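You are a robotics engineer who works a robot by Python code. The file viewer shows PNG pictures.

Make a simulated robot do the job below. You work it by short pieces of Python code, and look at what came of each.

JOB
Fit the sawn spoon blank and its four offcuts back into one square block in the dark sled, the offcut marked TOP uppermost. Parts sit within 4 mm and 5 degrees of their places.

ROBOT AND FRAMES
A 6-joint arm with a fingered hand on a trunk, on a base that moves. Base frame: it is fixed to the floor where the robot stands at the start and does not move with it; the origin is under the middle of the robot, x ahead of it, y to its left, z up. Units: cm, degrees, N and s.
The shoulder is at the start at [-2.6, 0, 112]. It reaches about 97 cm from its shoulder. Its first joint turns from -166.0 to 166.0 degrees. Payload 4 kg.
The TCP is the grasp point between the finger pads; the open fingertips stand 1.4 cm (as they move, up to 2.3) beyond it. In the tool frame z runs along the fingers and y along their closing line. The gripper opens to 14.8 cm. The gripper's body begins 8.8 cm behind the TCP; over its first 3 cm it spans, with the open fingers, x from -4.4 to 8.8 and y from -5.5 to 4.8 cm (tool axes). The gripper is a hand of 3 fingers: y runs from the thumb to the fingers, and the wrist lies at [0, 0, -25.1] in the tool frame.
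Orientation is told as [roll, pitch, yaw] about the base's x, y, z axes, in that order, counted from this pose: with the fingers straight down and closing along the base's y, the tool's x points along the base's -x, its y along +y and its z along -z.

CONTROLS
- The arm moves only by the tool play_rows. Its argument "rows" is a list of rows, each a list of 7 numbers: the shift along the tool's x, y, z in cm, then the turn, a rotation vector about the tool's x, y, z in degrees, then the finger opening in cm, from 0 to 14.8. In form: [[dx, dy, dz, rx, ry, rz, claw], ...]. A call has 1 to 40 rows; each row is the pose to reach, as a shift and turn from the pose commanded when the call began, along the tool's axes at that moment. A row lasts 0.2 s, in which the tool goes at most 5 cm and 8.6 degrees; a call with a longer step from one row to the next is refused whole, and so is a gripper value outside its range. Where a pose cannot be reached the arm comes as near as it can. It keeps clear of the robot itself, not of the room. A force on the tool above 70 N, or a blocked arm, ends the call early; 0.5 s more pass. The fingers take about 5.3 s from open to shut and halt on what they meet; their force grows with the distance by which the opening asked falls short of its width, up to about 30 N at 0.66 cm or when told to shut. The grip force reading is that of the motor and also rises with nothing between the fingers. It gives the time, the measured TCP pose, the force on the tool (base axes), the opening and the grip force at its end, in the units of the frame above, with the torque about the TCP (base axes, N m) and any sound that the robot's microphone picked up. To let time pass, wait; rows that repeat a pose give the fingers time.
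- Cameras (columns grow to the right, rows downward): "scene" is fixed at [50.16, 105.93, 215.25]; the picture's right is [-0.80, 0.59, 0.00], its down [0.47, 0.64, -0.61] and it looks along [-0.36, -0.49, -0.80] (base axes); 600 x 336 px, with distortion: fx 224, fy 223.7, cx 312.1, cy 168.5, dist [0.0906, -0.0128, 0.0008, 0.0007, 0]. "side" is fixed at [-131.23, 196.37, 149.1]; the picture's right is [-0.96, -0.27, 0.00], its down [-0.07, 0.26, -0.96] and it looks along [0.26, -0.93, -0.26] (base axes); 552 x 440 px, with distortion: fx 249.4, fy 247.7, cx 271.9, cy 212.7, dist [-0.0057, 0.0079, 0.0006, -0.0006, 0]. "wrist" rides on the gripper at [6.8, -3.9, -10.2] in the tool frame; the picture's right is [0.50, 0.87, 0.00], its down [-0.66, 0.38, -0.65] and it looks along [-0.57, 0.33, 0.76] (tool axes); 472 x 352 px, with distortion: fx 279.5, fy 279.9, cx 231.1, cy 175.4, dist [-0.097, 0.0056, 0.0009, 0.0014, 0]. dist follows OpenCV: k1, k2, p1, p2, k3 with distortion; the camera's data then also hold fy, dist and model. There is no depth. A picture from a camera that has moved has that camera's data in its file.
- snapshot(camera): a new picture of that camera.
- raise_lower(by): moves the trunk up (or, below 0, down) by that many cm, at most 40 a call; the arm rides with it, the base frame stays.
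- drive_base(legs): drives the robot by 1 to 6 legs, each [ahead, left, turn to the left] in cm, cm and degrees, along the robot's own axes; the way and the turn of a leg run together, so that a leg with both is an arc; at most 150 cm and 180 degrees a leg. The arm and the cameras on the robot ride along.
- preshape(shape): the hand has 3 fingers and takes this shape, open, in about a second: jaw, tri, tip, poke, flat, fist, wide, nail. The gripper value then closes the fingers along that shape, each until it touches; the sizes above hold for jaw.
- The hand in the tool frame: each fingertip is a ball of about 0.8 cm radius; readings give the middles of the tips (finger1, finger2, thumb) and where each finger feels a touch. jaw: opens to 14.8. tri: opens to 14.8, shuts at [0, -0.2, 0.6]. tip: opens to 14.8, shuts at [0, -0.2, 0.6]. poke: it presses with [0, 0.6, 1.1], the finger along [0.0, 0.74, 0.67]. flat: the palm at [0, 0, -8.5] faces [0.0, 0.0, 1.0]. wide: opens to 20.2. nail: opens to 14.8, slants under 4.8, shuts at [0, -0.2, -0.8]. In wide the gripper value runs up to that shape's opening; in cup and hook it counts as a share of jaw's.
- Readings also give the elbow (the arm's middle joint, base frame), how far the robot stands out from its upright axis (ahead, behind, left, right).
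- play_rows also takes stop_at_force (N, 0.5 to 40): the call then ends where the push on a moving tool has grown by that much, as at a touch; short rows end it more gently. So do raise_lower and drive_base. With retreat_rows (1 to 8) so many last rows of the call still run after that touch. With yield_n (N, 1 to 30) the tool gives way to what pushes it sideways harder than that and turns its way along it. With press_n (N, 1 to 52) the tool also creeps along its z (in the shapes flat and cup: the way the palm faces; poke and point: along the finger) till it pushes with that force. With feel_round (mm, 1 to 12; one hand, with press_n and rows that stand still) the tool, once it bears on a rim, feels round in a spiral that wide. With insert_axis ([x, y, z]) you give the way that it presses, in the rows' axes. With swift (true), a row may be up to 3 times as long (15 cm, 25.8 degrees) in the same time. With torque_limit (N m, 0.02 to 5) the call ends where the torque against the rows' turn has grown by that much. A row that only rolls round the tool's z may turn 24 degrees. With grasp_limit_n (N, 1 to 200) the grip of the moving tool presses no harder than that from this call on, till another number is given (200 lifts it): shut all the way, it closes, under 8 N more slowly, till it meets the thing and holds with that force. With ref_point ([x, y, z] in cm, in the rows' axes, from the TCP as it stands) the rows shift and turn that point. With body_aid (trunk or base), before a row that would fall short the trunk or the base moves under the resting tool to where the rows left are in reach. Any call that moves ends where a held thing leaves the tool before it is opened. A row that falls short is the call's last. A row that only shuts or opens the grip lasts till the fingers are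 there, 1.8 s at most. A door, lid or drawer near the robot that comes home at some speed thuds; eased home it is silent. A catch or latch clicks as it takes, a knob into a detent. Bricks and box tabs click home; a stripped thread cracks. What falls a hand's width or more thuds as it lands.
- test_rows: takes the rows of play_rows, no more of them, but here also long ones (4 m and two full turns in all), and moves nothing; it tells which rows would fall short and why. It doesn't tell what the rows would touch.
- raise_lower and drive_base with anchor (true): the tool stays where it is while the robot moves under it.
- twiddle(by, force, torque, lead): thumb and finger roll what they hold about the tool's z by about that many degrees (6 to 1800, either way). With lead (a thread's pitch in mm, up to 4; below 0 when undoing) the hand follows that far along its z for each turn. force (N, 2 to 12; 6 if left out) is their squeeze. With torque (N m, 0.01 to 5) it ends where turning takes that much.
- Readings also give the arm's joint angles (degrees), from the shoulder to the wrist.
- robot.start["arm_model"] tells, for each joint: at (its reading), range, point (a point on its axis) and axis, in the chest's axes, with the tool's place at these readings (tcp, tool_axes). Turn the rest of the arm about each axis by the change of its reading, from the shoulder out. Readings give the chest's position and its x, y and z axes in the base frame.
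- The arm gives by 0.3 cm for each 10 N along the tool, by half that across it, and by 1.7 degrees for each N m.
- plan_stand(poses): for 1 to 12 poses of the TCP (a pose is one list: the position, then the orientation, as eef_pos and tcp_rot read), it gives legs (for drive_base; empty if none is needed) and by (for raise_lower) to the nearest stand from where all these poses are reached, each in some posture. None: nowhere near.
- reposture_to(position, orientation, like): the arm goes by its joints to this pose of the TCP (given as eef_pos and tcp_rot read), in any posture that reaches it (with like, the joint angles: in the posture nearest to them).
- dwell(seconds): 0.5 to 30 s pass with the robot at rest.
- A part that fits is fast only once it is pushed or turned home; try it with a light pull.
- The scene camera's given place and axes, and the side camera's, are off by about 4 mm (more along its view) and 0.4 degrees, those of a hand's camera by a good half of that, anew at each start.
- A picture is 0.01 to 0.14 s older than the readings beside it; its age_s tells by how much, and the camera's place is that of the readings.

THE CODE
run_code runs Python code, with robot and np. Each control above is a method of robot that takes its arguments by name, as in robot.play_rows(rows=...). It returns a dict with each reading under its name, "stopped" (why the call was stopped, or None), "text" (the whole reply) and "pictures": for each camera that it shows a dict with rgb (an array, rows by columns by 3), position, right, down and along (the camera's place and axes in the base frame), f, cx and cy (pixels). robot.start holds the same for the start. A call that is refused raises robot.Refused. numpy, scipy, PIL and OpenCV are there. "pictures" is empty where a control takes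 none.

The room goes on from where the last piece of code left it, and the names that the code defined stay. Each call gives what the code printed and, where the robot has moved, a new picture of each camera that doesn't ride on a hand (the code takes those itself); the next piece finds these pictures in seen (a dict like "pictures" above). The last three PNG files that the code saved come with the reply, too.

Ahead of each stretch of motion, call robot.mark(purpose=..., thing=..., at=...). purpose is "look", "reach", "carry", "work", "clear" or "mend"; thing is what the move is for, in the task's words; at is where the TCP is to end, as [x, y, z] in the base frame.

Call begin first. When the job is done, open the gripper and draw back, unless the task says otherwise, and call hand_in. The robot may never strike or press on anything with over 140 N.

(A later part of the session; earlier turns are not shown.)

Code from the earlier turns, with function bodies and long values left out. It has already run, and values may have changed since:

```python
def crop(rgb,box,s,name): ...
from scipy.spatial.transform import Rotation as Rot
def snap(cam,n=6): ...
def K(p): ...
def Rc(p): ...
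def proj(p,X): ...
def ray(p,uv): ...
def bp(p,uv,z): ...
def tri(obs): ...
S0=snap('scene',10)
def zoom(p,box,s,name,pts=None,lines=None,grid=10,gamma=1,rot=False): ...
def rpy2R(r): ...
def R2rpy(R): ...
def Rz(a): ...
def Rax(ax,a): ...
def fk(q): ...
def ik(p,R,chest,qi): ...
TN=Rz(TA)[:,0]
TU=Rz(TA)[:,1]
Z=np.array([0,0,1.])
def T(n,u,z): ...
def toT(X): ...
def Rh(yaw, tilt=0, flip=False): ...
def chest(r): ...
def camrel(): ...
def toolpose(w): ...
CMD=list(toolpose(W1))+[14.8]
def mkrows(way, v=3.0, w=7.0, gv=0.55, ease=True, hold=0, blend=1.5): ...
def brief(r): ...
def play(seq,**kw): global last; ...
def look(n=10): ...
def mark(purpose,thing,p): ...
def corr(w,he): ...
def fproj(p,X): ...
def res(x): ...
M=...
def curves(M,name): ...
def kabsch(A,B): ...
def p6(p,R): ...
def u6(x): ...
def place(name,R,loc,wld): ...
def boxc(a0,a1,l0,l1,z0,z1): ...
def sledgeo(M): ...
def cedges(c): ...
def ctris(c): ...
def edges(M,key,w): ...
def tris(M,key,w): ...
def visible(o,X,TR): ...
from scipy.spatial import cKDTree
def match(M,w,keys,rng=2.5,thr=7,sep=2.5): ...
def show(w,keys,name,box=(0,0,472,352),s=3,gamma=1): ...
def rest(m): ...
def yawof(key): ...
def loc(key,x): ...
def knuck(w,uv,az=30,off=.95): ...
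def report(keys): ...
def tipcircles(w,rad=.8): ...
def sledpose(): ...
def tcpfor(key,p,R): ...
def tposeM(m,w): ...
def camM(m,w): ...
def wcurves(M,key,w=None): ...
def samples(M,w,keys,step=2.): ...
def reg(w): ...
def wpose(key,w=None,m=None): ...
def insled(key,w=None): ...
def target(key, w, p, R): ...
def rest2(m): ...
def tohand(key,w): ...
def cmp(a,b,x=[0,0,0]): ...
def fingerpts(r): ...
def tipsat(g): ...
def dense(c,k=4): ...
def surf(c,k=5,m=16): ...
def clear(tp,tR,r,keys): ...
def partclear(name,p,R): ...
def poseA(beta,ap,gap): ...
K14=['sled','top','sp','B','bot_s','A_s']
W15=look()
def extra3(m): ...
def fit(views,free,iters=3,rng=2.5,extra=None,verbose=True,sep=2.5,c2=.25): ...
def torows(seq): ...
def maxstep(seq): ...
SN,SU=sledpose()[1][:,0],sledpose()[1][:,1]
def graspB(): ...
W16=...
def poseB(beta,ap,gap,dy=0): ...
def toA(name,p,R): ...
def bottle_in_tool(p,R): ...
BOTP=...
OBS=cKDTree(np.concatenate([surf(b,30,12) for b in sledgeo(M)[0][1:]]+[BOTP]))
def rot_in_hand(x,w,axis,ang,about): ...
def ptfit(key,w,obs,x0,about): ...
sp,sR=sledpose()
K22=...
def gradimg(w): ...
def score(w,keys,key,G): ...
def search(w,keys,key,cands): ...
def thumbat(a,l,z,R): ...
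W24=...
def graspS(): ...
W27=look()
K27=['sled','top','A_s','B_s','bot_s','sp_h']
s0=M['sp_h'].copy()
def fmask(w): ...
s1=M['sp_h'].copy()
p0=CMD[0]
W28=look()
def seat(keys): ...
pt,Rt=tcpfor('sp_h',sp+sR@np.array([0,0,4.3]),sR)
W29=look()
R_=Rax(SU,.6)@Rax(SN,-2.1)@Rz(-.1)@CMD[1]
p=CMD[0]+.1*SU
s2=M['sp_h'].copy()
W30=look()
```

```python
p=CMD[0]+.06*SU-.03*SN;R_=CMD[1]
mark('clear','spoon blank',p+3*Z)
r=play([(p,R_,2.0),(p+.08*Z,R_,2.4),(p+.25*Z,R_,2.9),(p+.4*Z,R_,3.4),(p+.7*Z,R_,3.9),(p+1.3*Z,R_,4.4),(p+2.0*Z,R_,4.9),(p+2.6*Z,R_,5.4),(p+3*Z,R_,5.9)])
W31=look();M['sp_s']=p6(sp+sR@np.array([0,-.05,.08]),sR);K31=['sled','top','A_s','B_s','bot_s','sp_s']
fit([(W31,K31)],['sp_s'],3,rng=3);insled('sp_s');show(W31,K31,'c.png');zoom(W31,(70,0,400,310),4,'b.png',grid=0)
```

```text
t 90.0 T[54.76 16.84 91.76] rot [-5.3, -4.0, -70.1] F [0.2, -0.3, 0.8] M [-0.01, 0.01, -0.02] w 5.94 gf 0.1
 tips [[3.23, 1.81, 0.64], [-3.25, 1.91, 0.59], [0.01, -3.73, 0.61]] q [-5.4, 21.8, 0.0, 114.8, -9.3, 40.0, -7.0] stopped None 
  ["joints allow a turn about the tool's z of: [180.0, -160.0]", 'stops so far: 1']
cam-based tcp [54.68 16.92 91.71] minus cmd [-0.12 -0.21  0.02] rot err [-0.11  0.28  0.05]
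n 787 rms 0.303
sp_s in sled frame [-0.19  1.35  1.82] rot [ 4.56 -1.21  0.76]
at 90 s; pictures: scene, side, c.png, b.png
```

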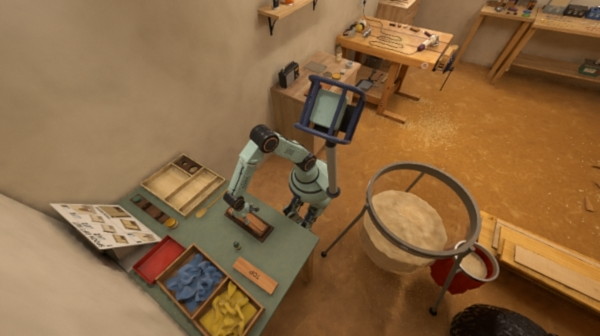

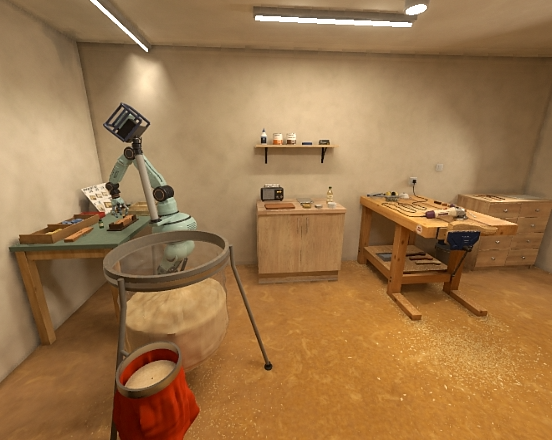

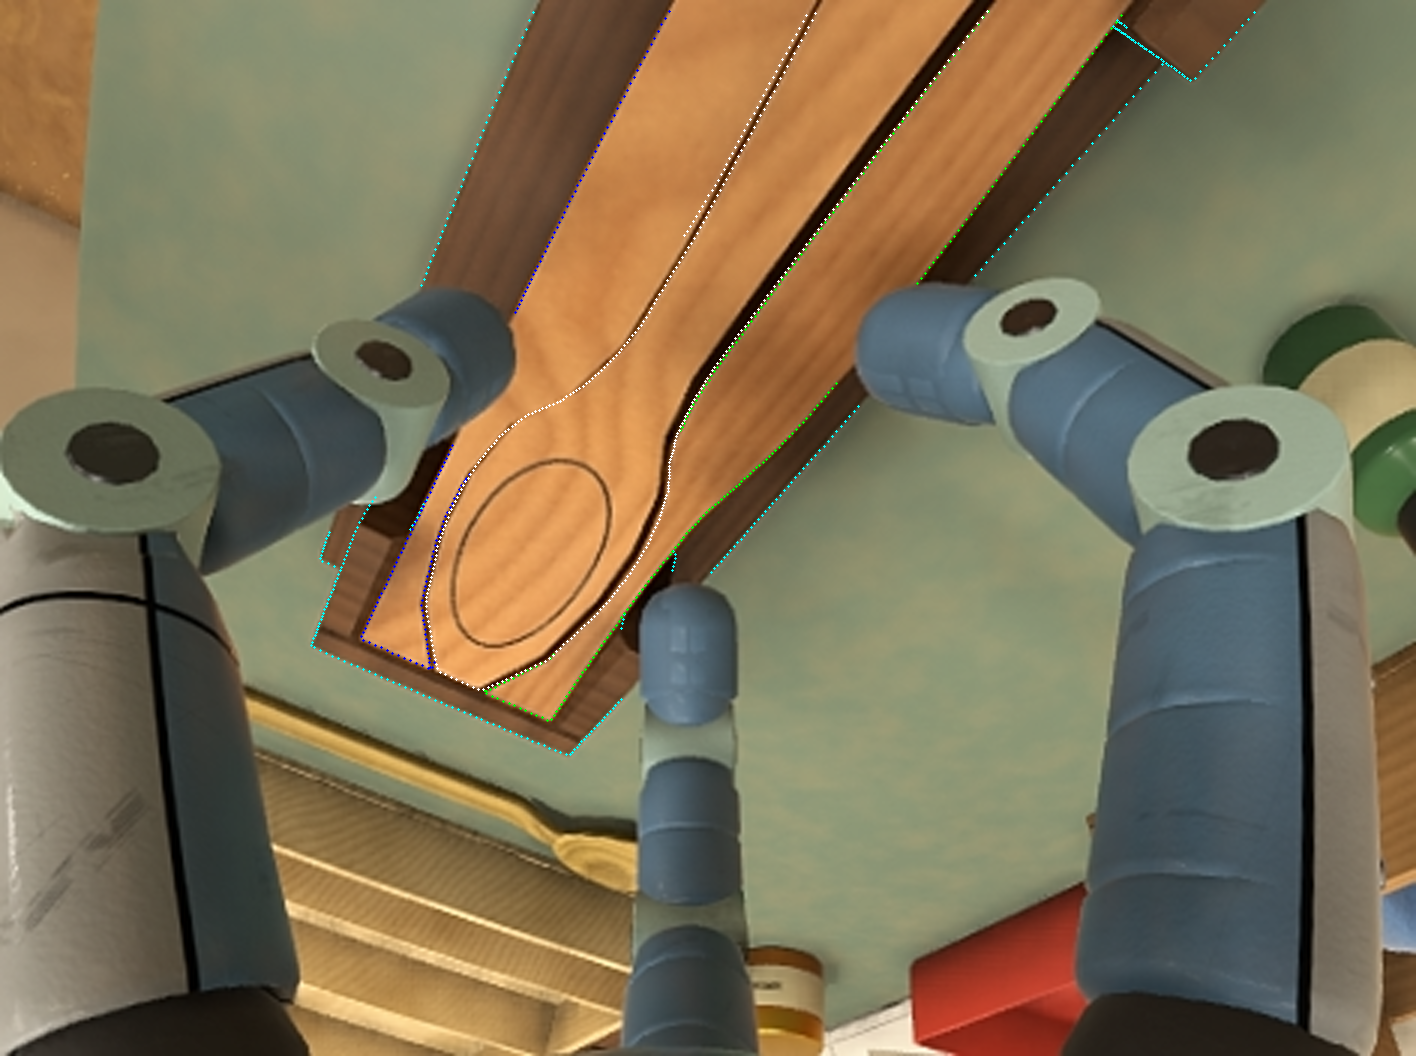

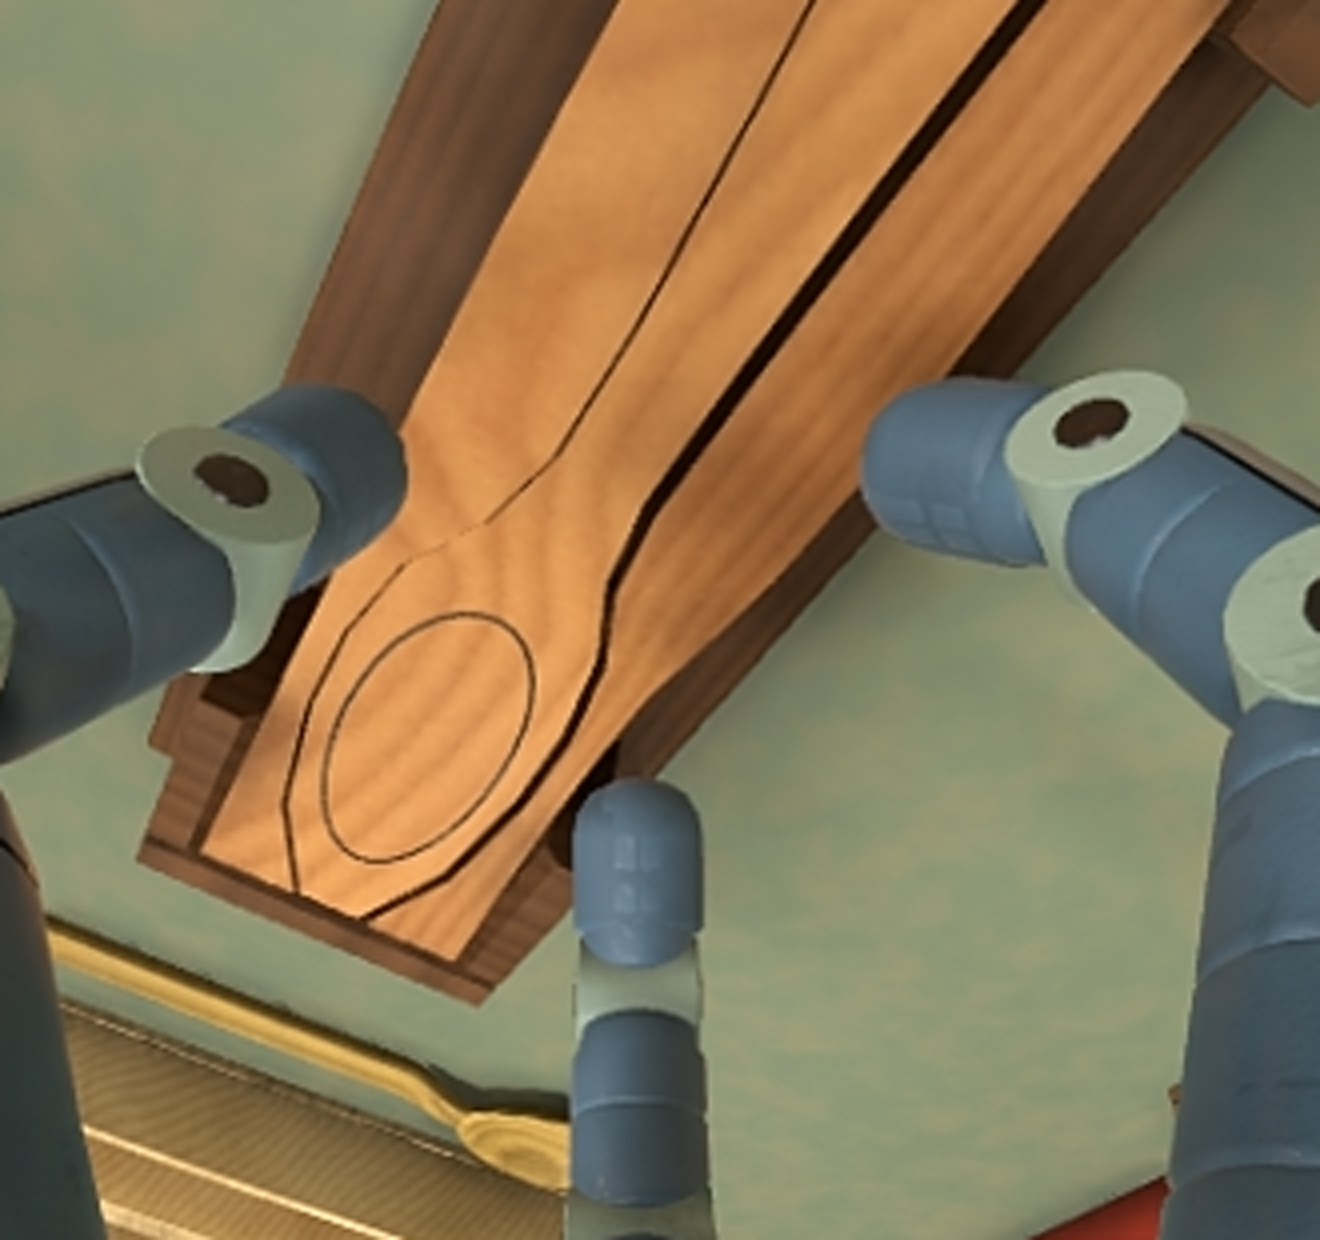

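```python
M['sp_s']=p6(sp+sR@np.array([-.13,-.05,.08]),sR);fit([(W31,K31)],['sp_s','A_s','B_s'],3,rng=2,sep=1.5,extra=seat(['sp_s','A_s','B_s']))
for k in('bot_s','A_s','sp_s','B_s'): insled(k)
RT=Rh(yawof('top'));gT=loc('top',[0,.3,4.68])-RT@np.array([0,-1.3,.6]);p0=CMD[0]
seq=mkrows([(T(59,26,93.3),Rh(21),7.6),(gT+7.5*Z-6*TN-3*TU,RT,9.8),(gT+3.5*Z,RT,9.8,2)],hold=1)
tx=robot.test_rows(rows=torows(seq+[(gT,RT,9.8)]))['text'];print(len(seq),tx)
tb=cKDTree(BOTP);print(min(tb.query(np.concatenate(fingerpts(tipsat(g_)))@R.T+p)[0].min() for p,R,g_ in seq))
mark('reach','TOP offcut',gT)
r=play(seq);W32=look();fit([(W32,K31)],[],3,rng=5,c2=2);fit([(W32,K31)],[],2);print(M[W32['id']]);show(W32,K31,'c.png');show(W31,K31,'a.png')
zoom(snap('scene'),(210,190,290,255),14,'b.png',gamma=.8)
```

```text
n 960 rms 0.206
bot_s in sled frame [-0.1  -0.07  0.08] rot [-0.   -0.03 -0.03]
A_s in sled frame [-0.09 -0.05  0.08] rot [-0.    0.   -0.03]
sp_s in sled frame [-0.09  0.06  0.09] rot [-0.02 -0.    0.22]
B_s in sled frame [ 0.09 -0.03  0.09] rot [ 0.   -0.01  0.04]
16 every row is in reach
fingertips at the last pose, as now bent (base frame): [[57.2, 68.7, 83.9], [59.8, 62.8, 83.9], [53.4, 63.6, 83.9]]
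4.841274692881401
t 93.5 T[75.96 40.76 87.95] rot [-0.2, -0.2, -67.5] F [-0.3, -0.5, -0.3] M [0.01, 0.0, 0.0] w 9.63 gf 0.0
 tips [[4.89, 2.8, 0.58], [-4.91, 2.9, 0.64], [-0.01, -5.71, 0.58]] q [-30.3, 48.7, 0.0, 70.0, -5.0, 54.9, 10.6] stopped None 
  ["joints allow a turn about the tool's z of: [160.0, -180.0]", 'stops so far: 1']
cam-based tcp [76.03 40.96 88.03] minus cmd [-0.09 -0.1   0.04] rot err [-0.14  0.21 -0.42]
n 358 rms 0.125
n 358 rms 0.124
[-0.05  0.    0.03  0.02 -0.01  0.02]
at 94 s; pictures: scene, side, c.png, a.png, b.png
```

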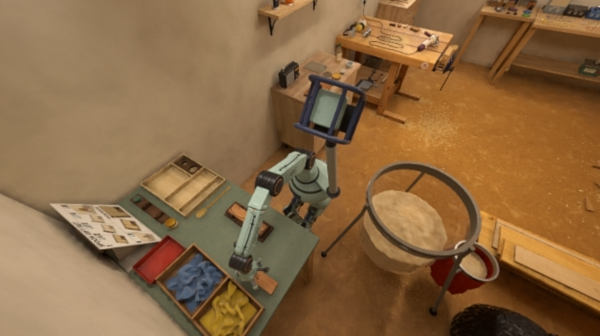

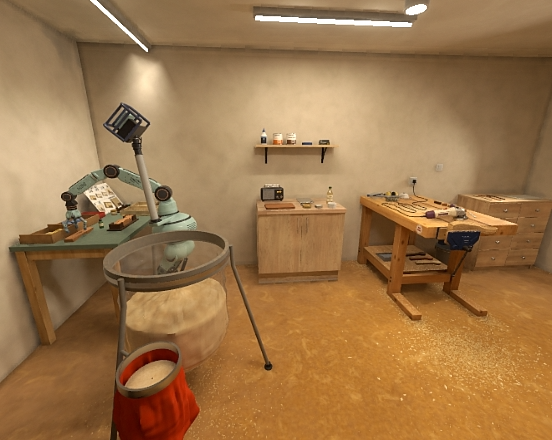

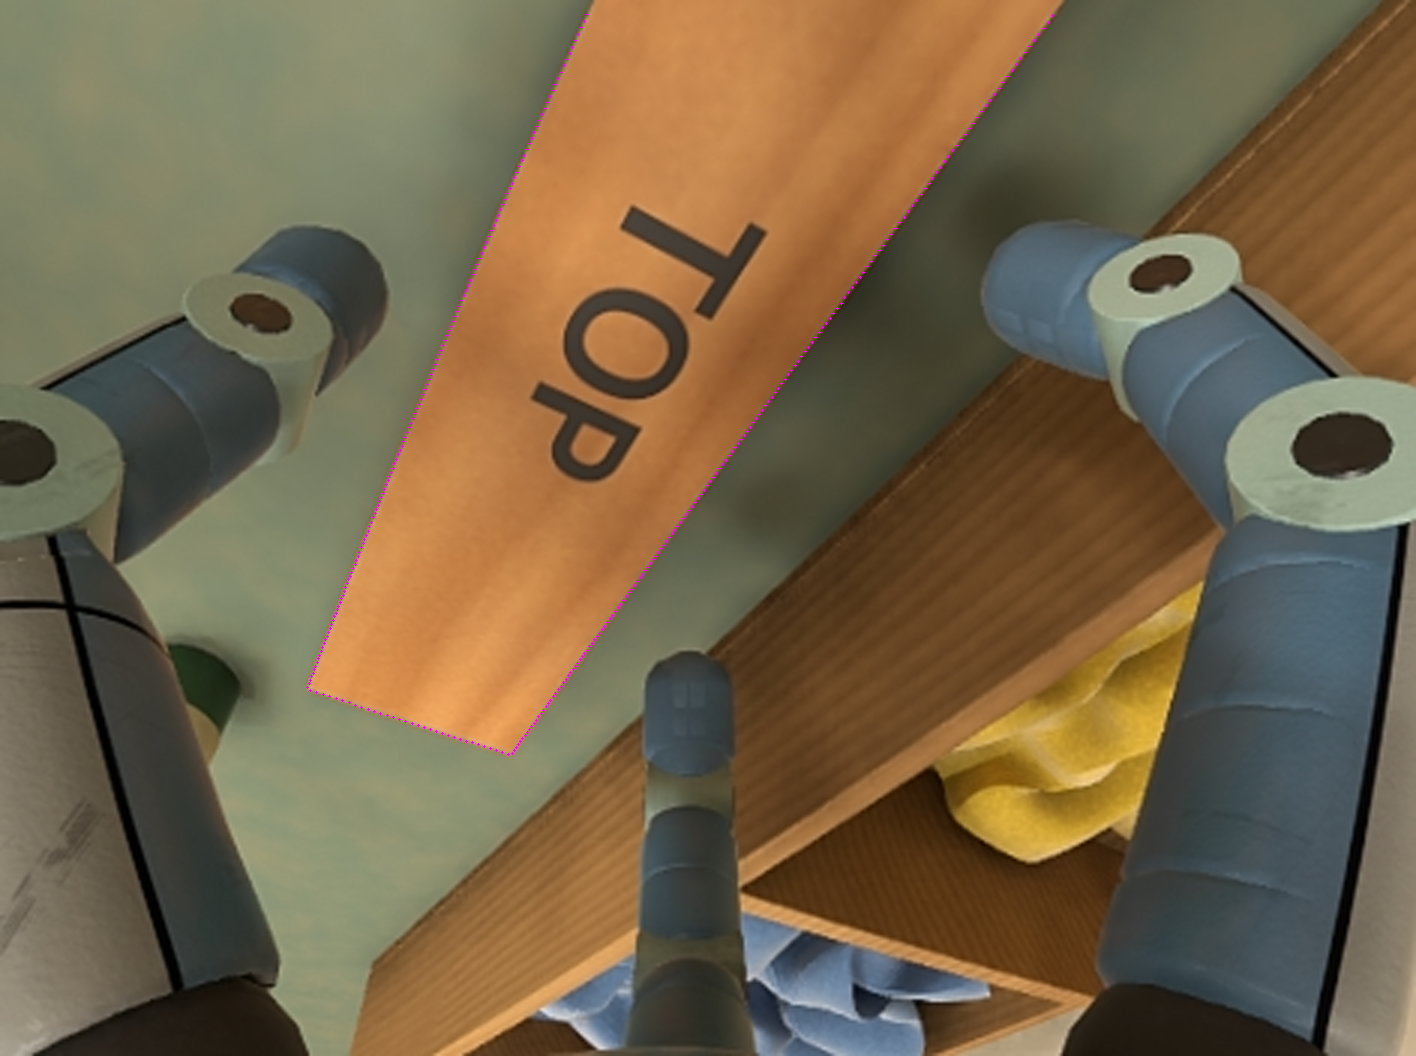

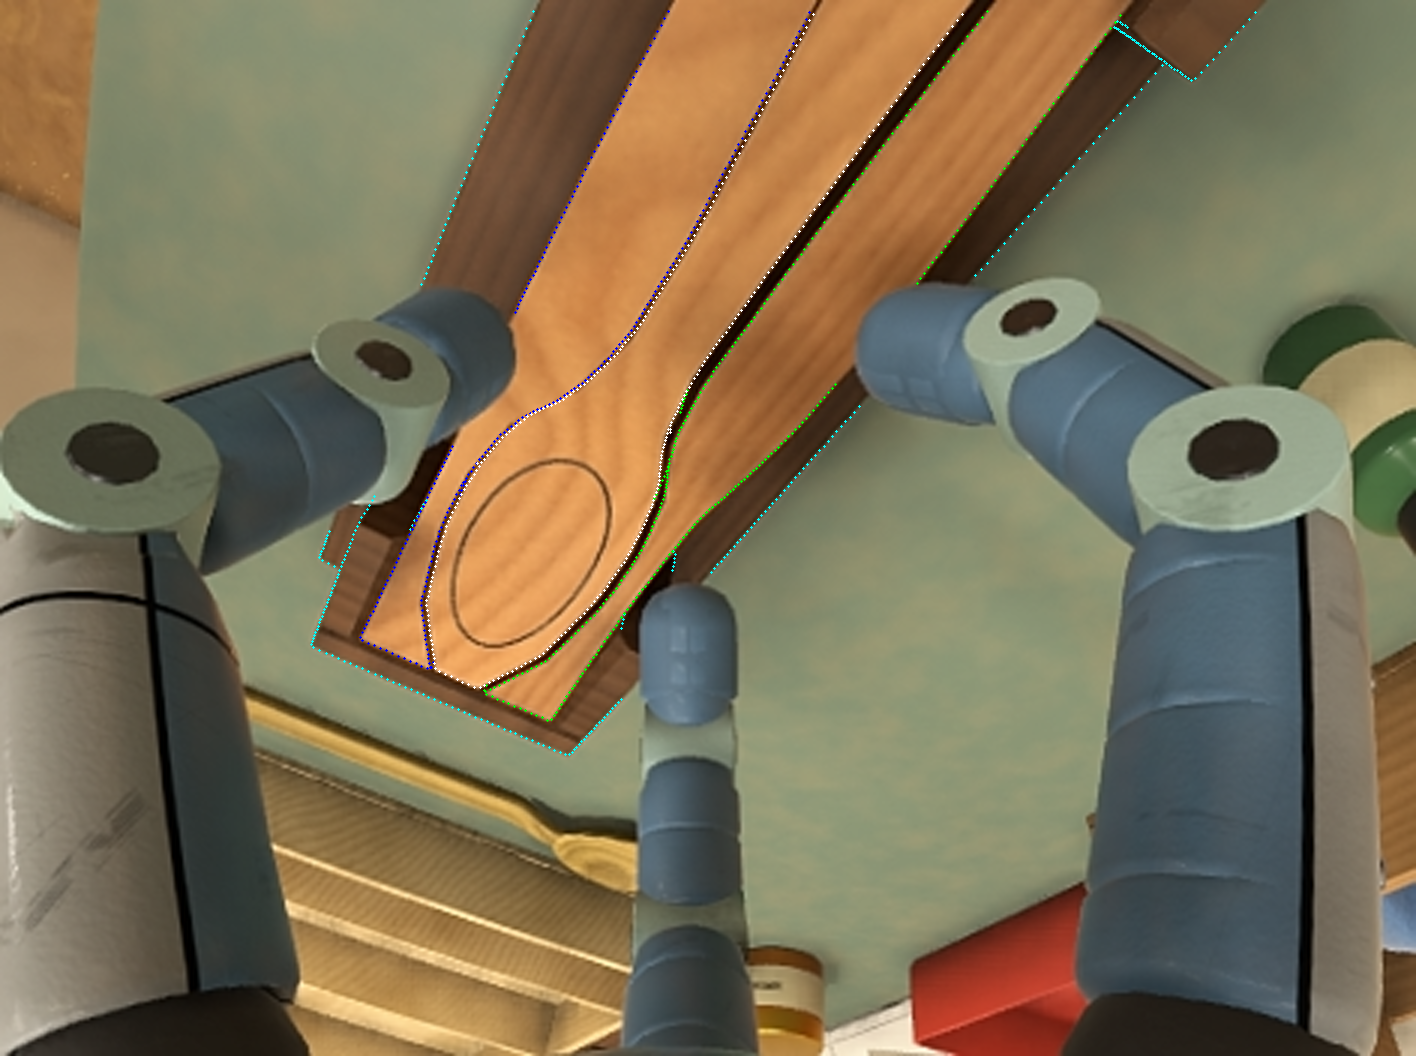

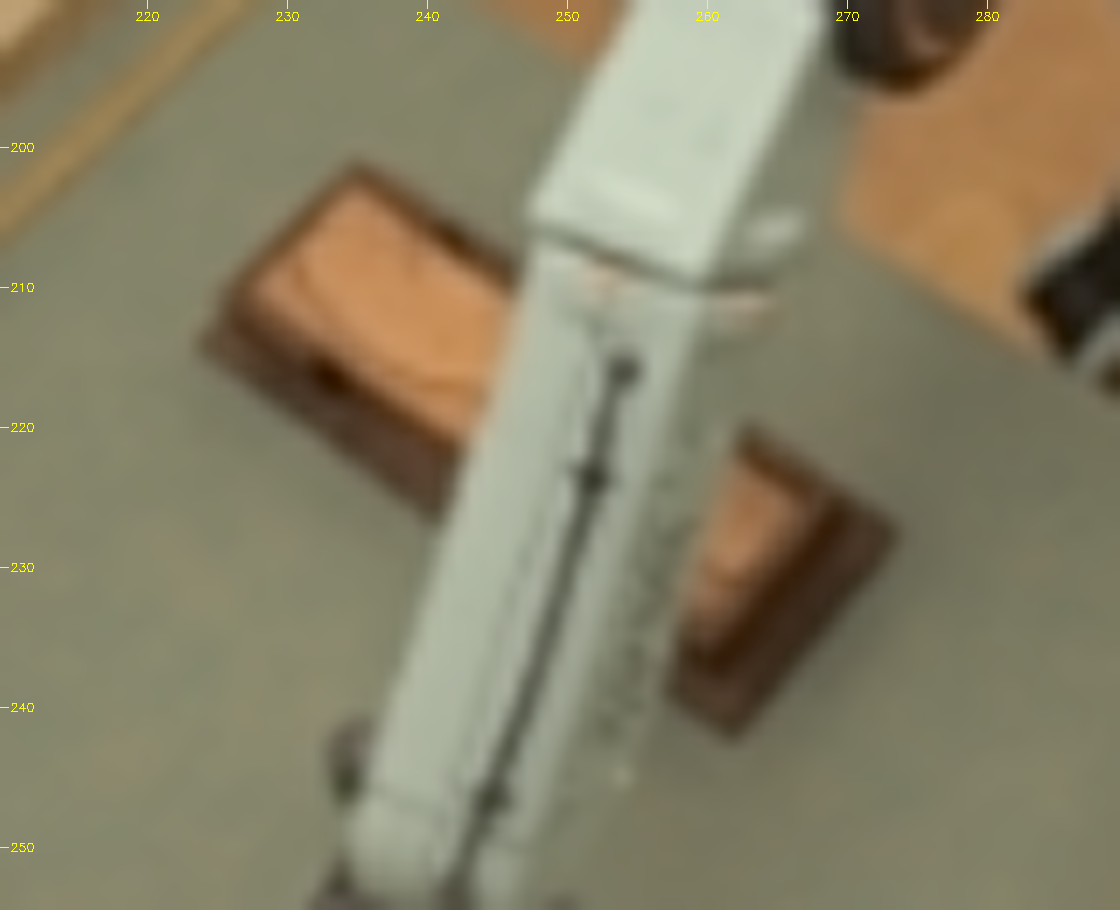

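```python
RT=Rh(yawof('top')+.3);gT=loc('top',[0,.4,4.56])-RT@np.array([0,-1.48,.6])
r=play(mkrows([(gT,RT,9.8)],v=1.0))
r=play([(CMD[0],CMD[1],6.0)]*2,grasp_limit_n=11)
W33=look();K33=['sled','sp_s','A_s','B_s','bot_s','top_h']
reg(W33);tohand('top',W33);t0_=M['top_h'].copy();fit([(W33,K33)],['top_h'],4,rng=6,c2=3);fit([(W33,K33)],['top_h'],2)
cmp(t0_,M['top_h'],[0,.3,4.7]);hp,hR=u6(M['top_h']);print('tips in part',(np.array(last['fingertips'])-hp)@hR);show(W33,K33,'c.png')
```

```text
t 95.0 T[76.23 41.01 84.41] rot [-0.2, -0.1, -66.8] F [-0.1, 0.4, -0.1] M [0.04, -0.01, -0.03] w 9.63 gf 0.0
 tips [[4.89, 2.8, 0.58], [-4.91, 2.9, 0.64], [-0.01, -5.71, 0.58]] q [-30.2, 52.3, 0.0, 69.2, -5.2, 52.1, 10.3] stopped None 
  ["joints allow a turn about the tool's z of: [160.0, -180.0]", 'stops so far: 1']
t 96.5 T[76.25 41.01 84.4 ] rot [-0.2, -0.1, -66.9] F [-0.1, 0.7, -0.4] M [-0.02, 0.04, 0.01] w 7.02 gf 10.8
 tips [[3.22, 2.08, 0.49], [-3.24, 2.12, 0.53], [0.01, -4.63, 0.55]] q [-30.2, 52.3, 0.0, 69.1, -5.2, 52.2, 10.3] stopped None 
  ['mean force: [0.09, 0.21, -0.14]', 'touch: [[3.23, 1.63, 0.55], [-3.17, 1.61, 0.46], [-0.01, -4.19, 0.58]]', "joints allow a turn about the tool's z of: [160.0, -180.0]", 'stops so far: 1']
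cam-based tcp [76.24 41.17 84.34] minus cmd [-0.06 -0.   -0.03] rot err [-0.1   0.15 -0.16]
n 348 rms 0.125
n 348 rms 0.123
shift [0.06 0.14 0.15] rot [-0.07  0.03 -0.2 ]
tips in part [[ 3.36  3.56  4.76]
 [ 3.4  -2.9   4.74]
 [-3.35  0.35  4.76]]
at 96 s; pictures: scene, side, c.png
```

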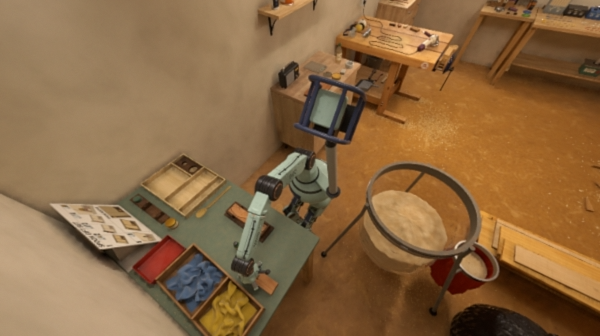

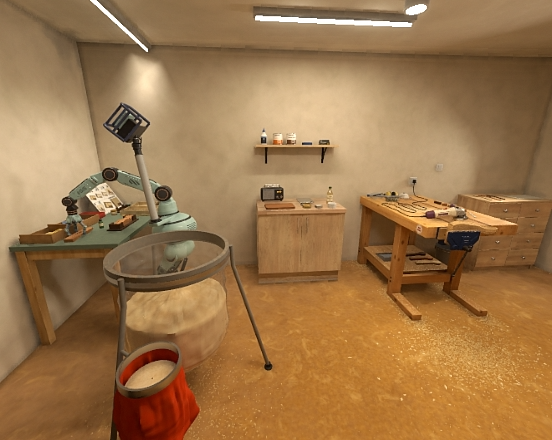

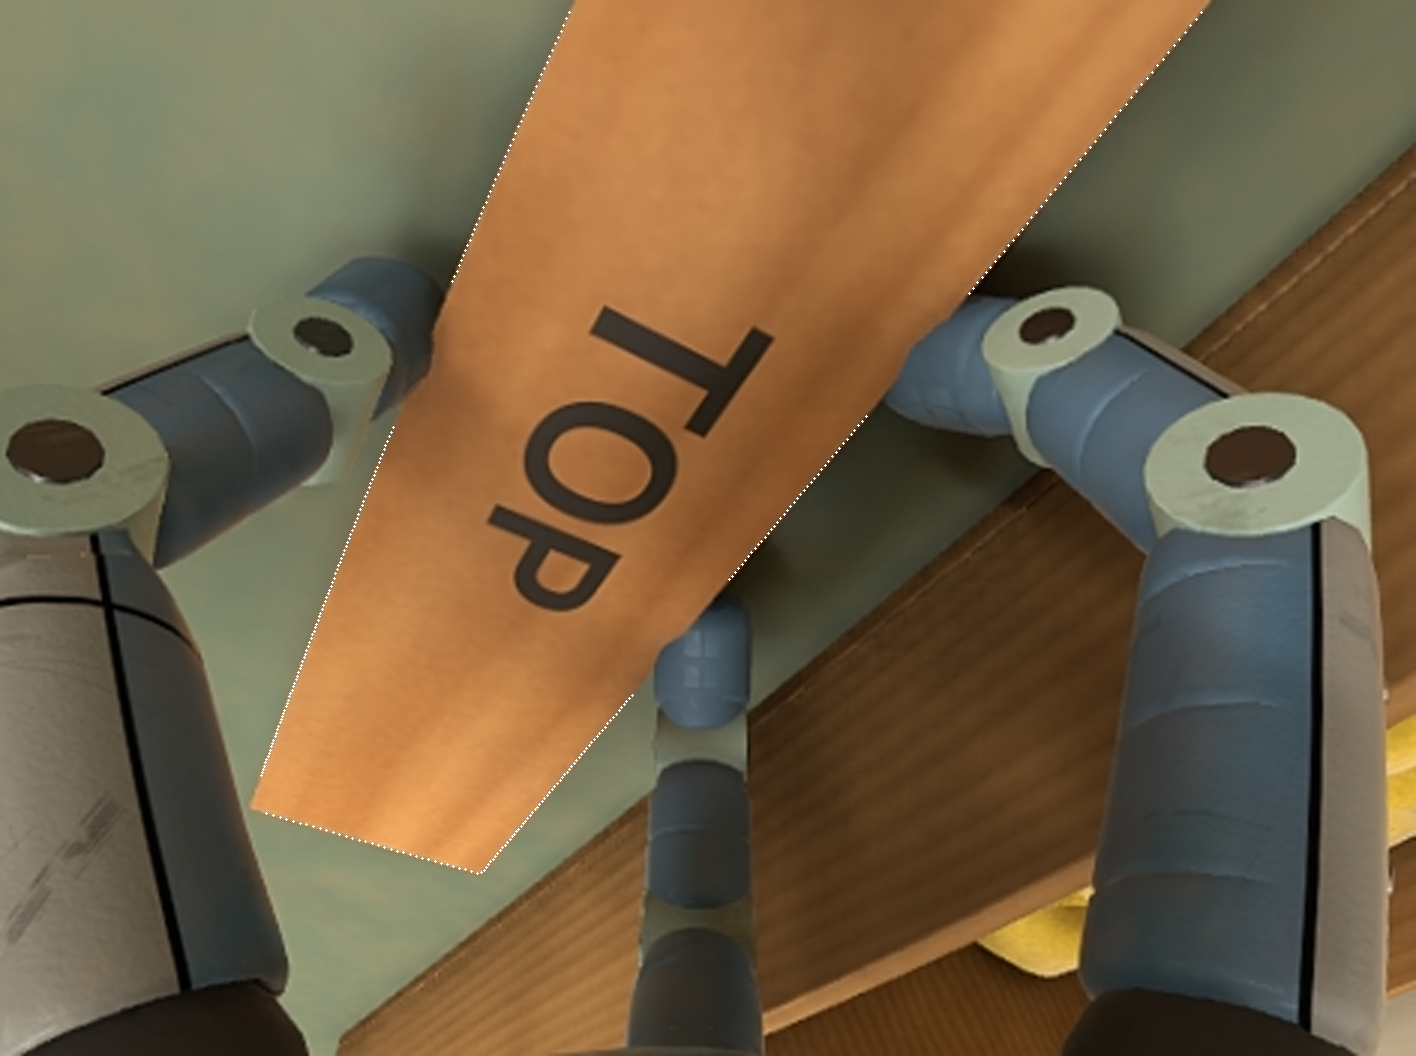

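```python
pt,Rt=tcpfor('top_h',sp+sR@np.array([0,-.03,2.3]),sR);p0=CMD[0]
seq=mkrows([(p0+1.6*Z,CMD[1],6,1.),(p0+7*Z-4*TN,CMD[1],6,2),(T(61,34,94),Rt,6),(pt+1.5*Z+3*SU+.7*SN,Rt,6),(pt,Rt,6,1.4)],hold=1)
Xh=surf(curves(M,'top'),2,8)@hR.T+hp;cl=np.array([OBS.query(Xh@R.T+p)[0].min() for p,R,g in seq]);tx=robot.test_rows(rows=torows(seq))['text'];print(cl,tx)
if tx.startswith('every') and cl[:-4].min()>1.4:
    mark('carry','TOP offcut',pt-2.2*Z)
    r=play(seq)
    t1=M['top_h'].copy();W34=look();fit([(W34,K33)],['top_h'],4,rng=7,c2=4);fit([(W34,K33)],['top_h'],2);cmp(t1,M['top_h'],[0,.3,4.7]);insled('top_h',W34);print(M[W34['id']],partclear('top',*wpose('top_h',W34)));show(W34,K33,'c.png')
```

```text
[4.43 4.36 4.07 3.64 3.61 3.55 2.81 2.18 3.01 3.55 3.7  3.55 3.9  3.34 2.67 2.12 1.6  1.2  1.03 1.03] every row is in reach
fingertips at the last pose, as now bent (base frame): [[46.9, 38.9, 90.6], [49.0, 32.9, 90.6], [41.6, 33.6, 90.5]]
t 100.9 T[55.42 16.73 91.05] rot [-0.7, -0.3, -70.6] F [0.4, 1.1, -2.8] M [-0.01, -0.04, -0.04] w 7.12 gf 11.4
 tips [[3.35, 1.99, 0.59], [-3.19, 1.99, 0.51], [-0.01, -4.91, 0.57]] q [-2.6, 21.5, 0.0, 116.7, -1.4, 34.4, -15.5] stopped None 
  ['touch: [[3.33, 1.42, 0.55], [-3.22, 1.39, 0.5], [-0.01, -4.36, 0.58]]', "joints allow a turn about the tool's z of: [180.0, -150.0]", 'stops so far: 1']
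cam-based tcp [55.53 16.72 91.12] minus cmd [-0.   -0.14  0.16] rot err [-0.17  0.2   0.05]
n 468 rms 0.266
n 469 rms 0.181
shift [ 0.   -0.16  0.01] rot [ 0.06 -0.01 -0.01]
top_h in sled frame [-0.33 -0.14  2.44] rot [-0.16  0.31  0.08]
[-0.15 -0.01 -0.01  0.01  0.07  0.02] {'floor': np.float64(4.14), 'at': np.float64(3.9), 'a_bowl': array([-3.2 ,  2.63]), 'a_handle': array([-3.24,  2.6 ]), 'l': array([-13.16,  12.91])}
at 101 s; pictures: scene, side, c.png
```

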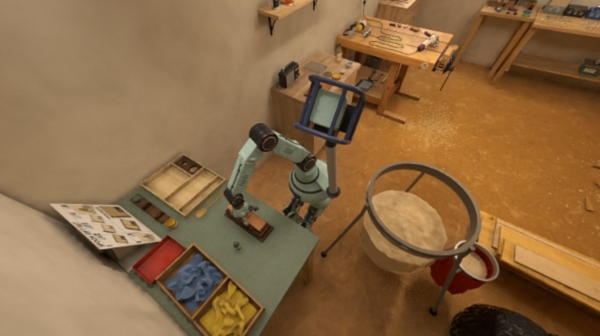

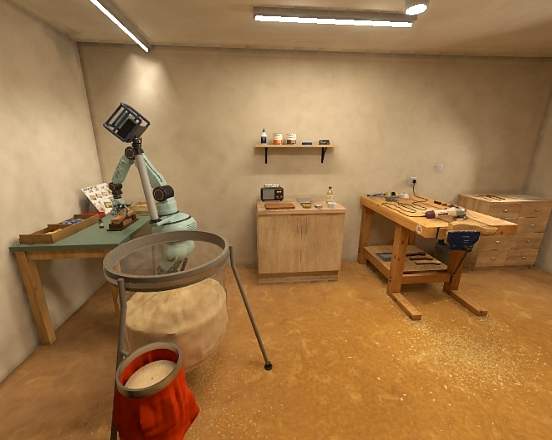

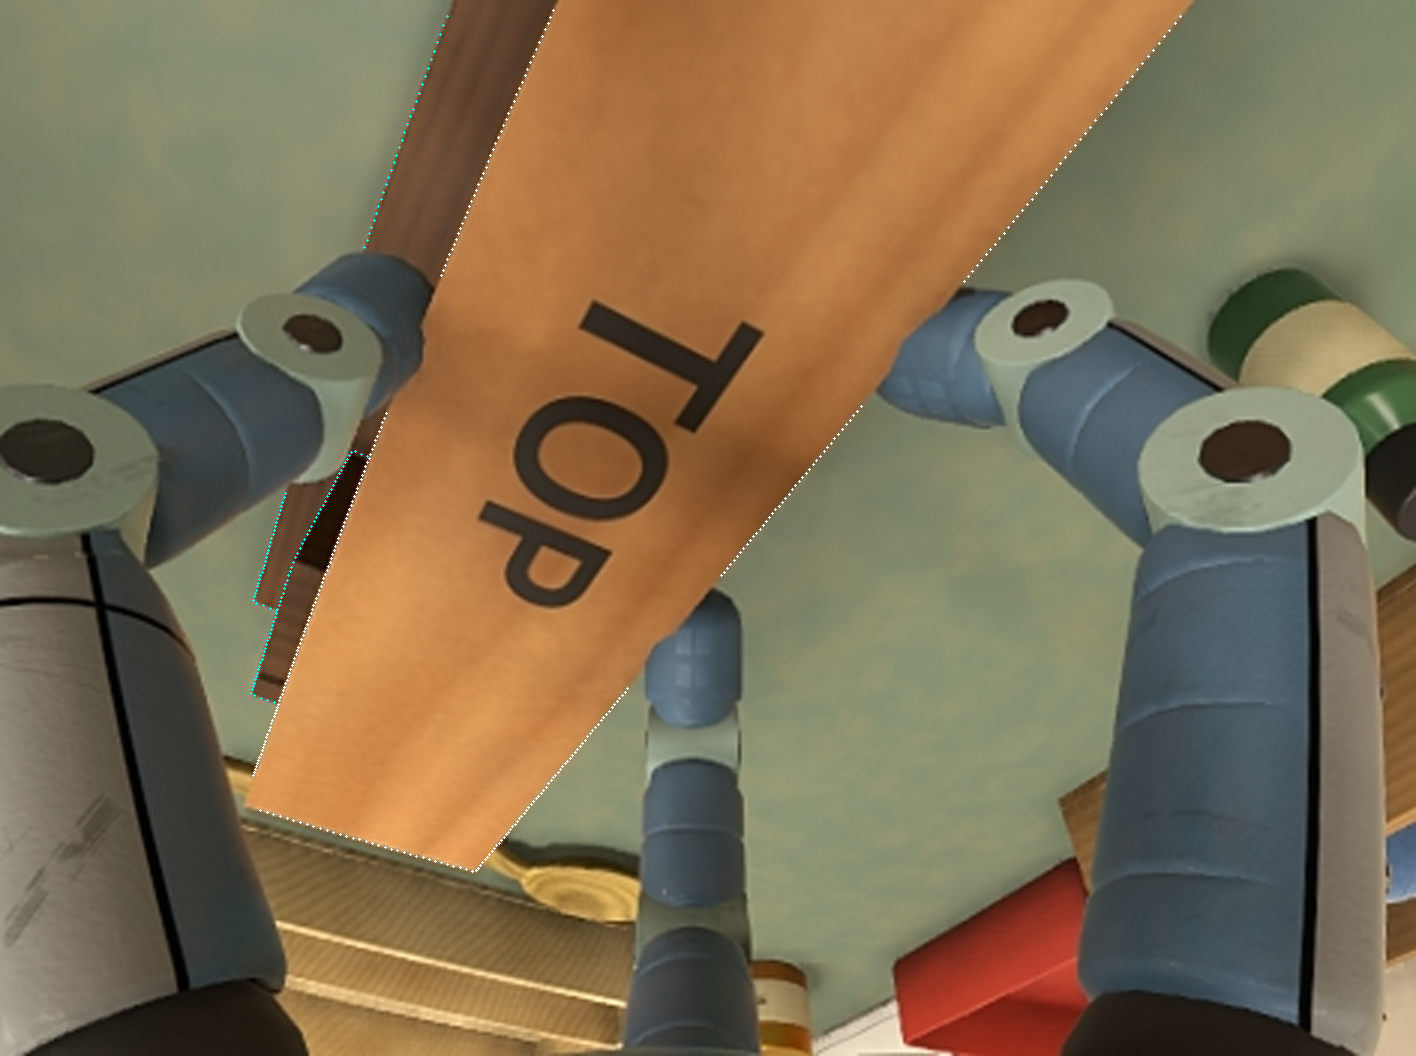

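```python
p=CMD[0]+.29*SN+.11*SU;R_=CMD[1]
r=play(mkrows([(p-.5*Z,R_,6,.3),(p-1.9*Z,R_,6,.35),(p-2.65*Z,R_,6,.15)],ease=False,blend=0),stop_at_force=4)
t1=M['top_h'].copy();W35=look();fit([(W35,K33)],['top_h'],4,rng=6,c2=4);fit([(W35,K33)],['top_h'],2);cmp(t1,M['top_h'],[0,.3,4.7]);insled('top_h',W35);print(M[W35['id']],partclear('top',*wpose('top_h',W35)));show(W35,K33,'c.png')
```

```text
t 103.7 T[55.78 16.87 88.74] rot [-0.7, -0.3, -70.6] F [-0.6, 0.3, -1.6] M [0.01, -0.04, 0.0] w 7.13 gf 11.2
 tips [[3.35, 1.99, 0.59], [-3.19, 1.99, 0.51], [-0.01, -4.91, 0.57]] q [-2.9, 24.7, 0.0, 116.3, -1.6, 31.6, -15.0] stopped stopped in row 11: the force on the tool changed by as much as was asked; the commanded pose now lies on the row's line, as far along as the tool got 
  ['touch: [[3.23, 1.43, 0.53], [-3.24, 1.37, 0.55], [-0.03, -4.42, 0.64]]', "joints allow a turn about the tool's z of: [180.0, -150.0]", 'stops so far: 1', "stopped in row 11: the force on the tool changed by as much as was asked; the commanded pose now lies on the row's line, as far along as the tool got"]
cam-based tcp [55.74 16.94 88.81] minus cmd [0. 0. 0.] rot err [0. 0. 0.]
n 474 rms 0.279
n 471 rms 0.185
shift [-0.11 -0.04 -0.04] rot [-0.26  0.38 -0.19]
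top_h in sled frame [ 0.04 -0.03  0.14] rot [0.22 0.09 0.23]
[ 0.03  0.01 -0.04 -0.07  0.03 -0.  ] {'floor': np.float64(1.83), 'at': np.float64(-13.1), 'a_bowl': array([-2.83,  3.01]), 'a_handle': array([-2.92,  2.92]), 'l': array([-13.1 ,  12.99])}
at 104 s; pictures: scene, side, c.png
```

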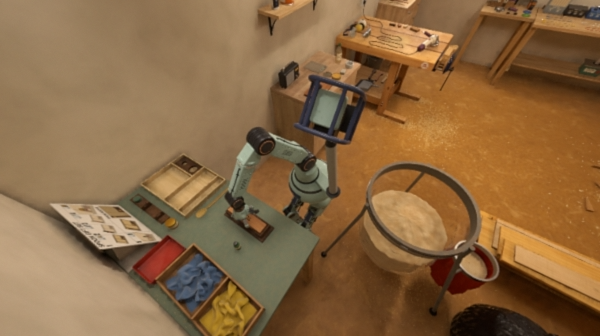

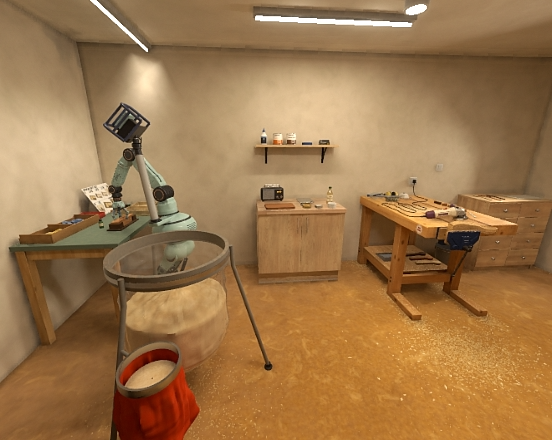

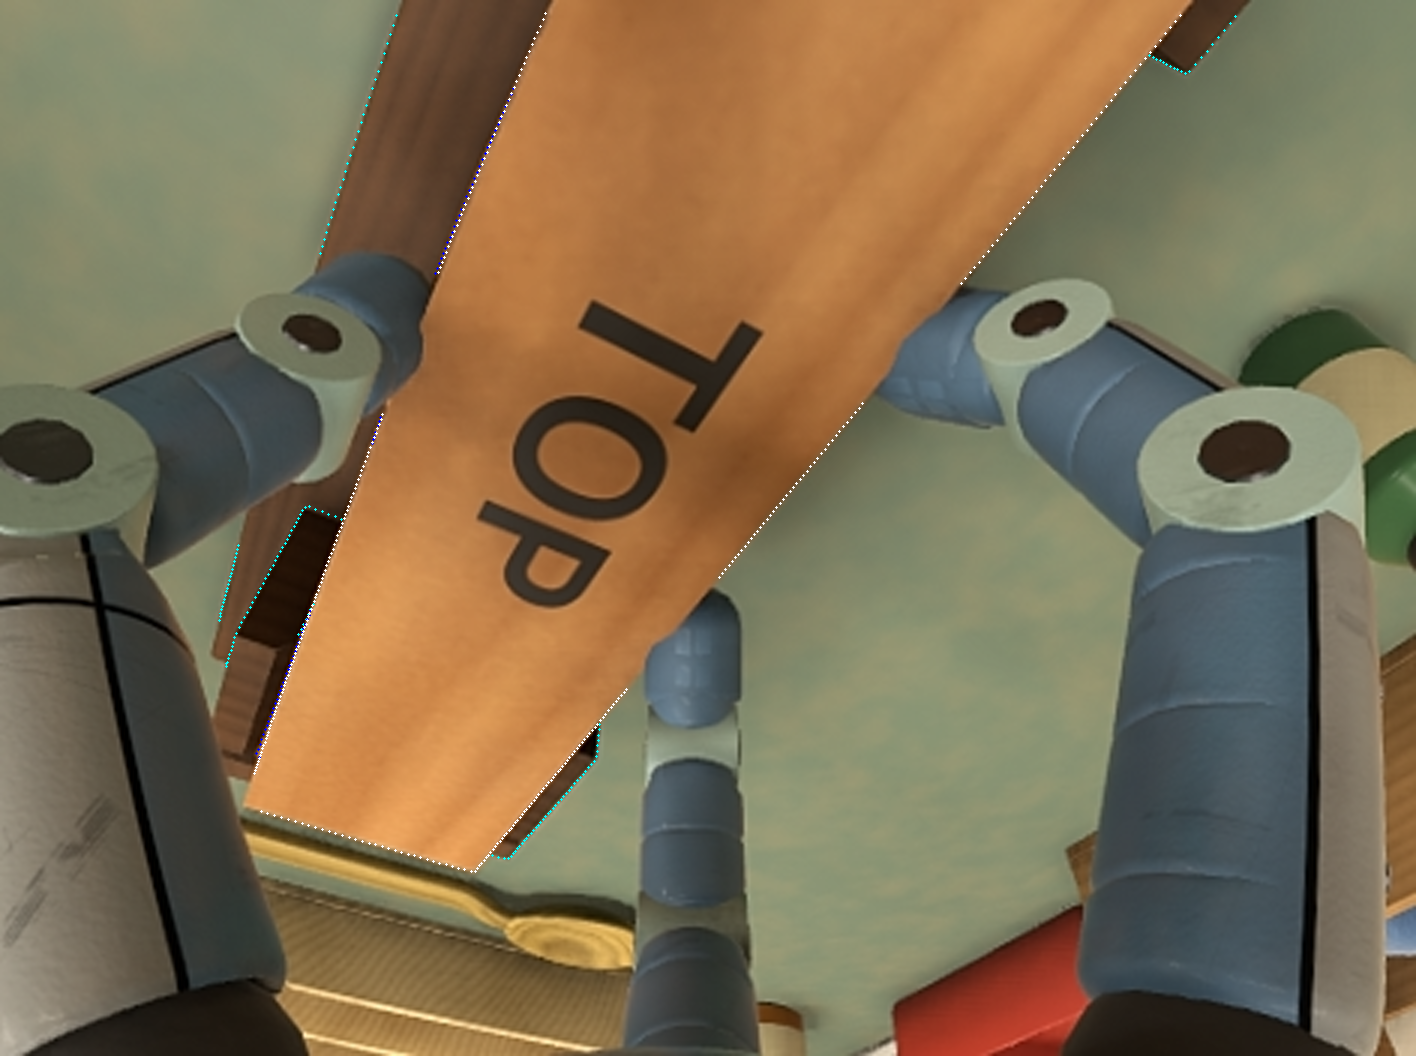

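```python
p=CMD[0].copy();R_=CMD[1];pe=T(46.5,27,102)
mark('clear','TOP offcut',pe)
r=play([(p-.06*SN-.05*Z,R_,8.0),(p-.1*SN-.05*Z,R_,9.0),(p-.12*SN,R_,9.8)])
if r['grip_width']>9.2:
    r=play(mkrows([(p+3.5*Z,R_,11,1.2),(pe,Rh(20),14.8)],hold=1))
W36=look();M['top_s']=p6(*wpose('top_h',W35));K36=['sled','sp_s','A_s','B_s','bot_s','top_s']
fit([(W36,K36)],[],2,rng=4,c2=1);fit([(W36,K36),(W35,K33)],['top_s'],3);insled('top_s');show(W36,K36,'c.png');zoom(W36,(110,0,400,290),4,'a.png',grid=0,gamma=.8)
S1=snap('scene',10);D1=snap('side',10)
zoom(np.hstack([S0['rgb'][140:336,40:330],S1['rgb'][140:336,40:330]]),(0,0,580,196),3,'b.png',grid=0)
```

```text
t 105.2 T[55.6  16.9  88.71] rot [-0.8, -0.3, -70.6] F [0.0, 0.4, 0.4] M [0.02, 0.0, 0.0] w 9.7 gf 0.1
 tips [[4.91, 2.76, 0.63], [-4.89, 2.73, 0.55], [-0.02, -5.65, 0.58]] q [-2.9, 24.7, 0.0, 116.5, -1.7, 31.4, -14.9] stopped None 
  ["joints allow a turn about the tool's z of: [180.0, -150.0]", 'stops so far: 1']
t 108.0 T[ 46.52  26.89 102.01] rot [-0.2, -0.2, -70.2] F [0.6, 0.3, 0.8] M [-0.01, 0.02, 0.01] w 14.7 gf 0.1
 tips [[7.11, 4.13, 0.56], [-7.14, 4.13, 0.59], [-0.03, -8.19, 0.6]] q [-15.5, -3.9, 0.0, 131.9, -3.1, 44.6, -2.0] stopped None 
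  ["joints allow a turn about the tool's z of: [170.0, -170.0]", 'stops so far: 1']
cam-based tcp [ 46.59  27.04 102.  ] minus cmd [0.09 0.04 0.  ] rot err [-0.11  0.17 -0.17]
n 798 rms 0.458
n 1259 rms 0.215
top_s in sled frame [-0.01 -0.04  0.1 ] rot [-0.02  0.02  0.11]
at 108 s; pictures: scene, side, c.png, a.png, b.png
```

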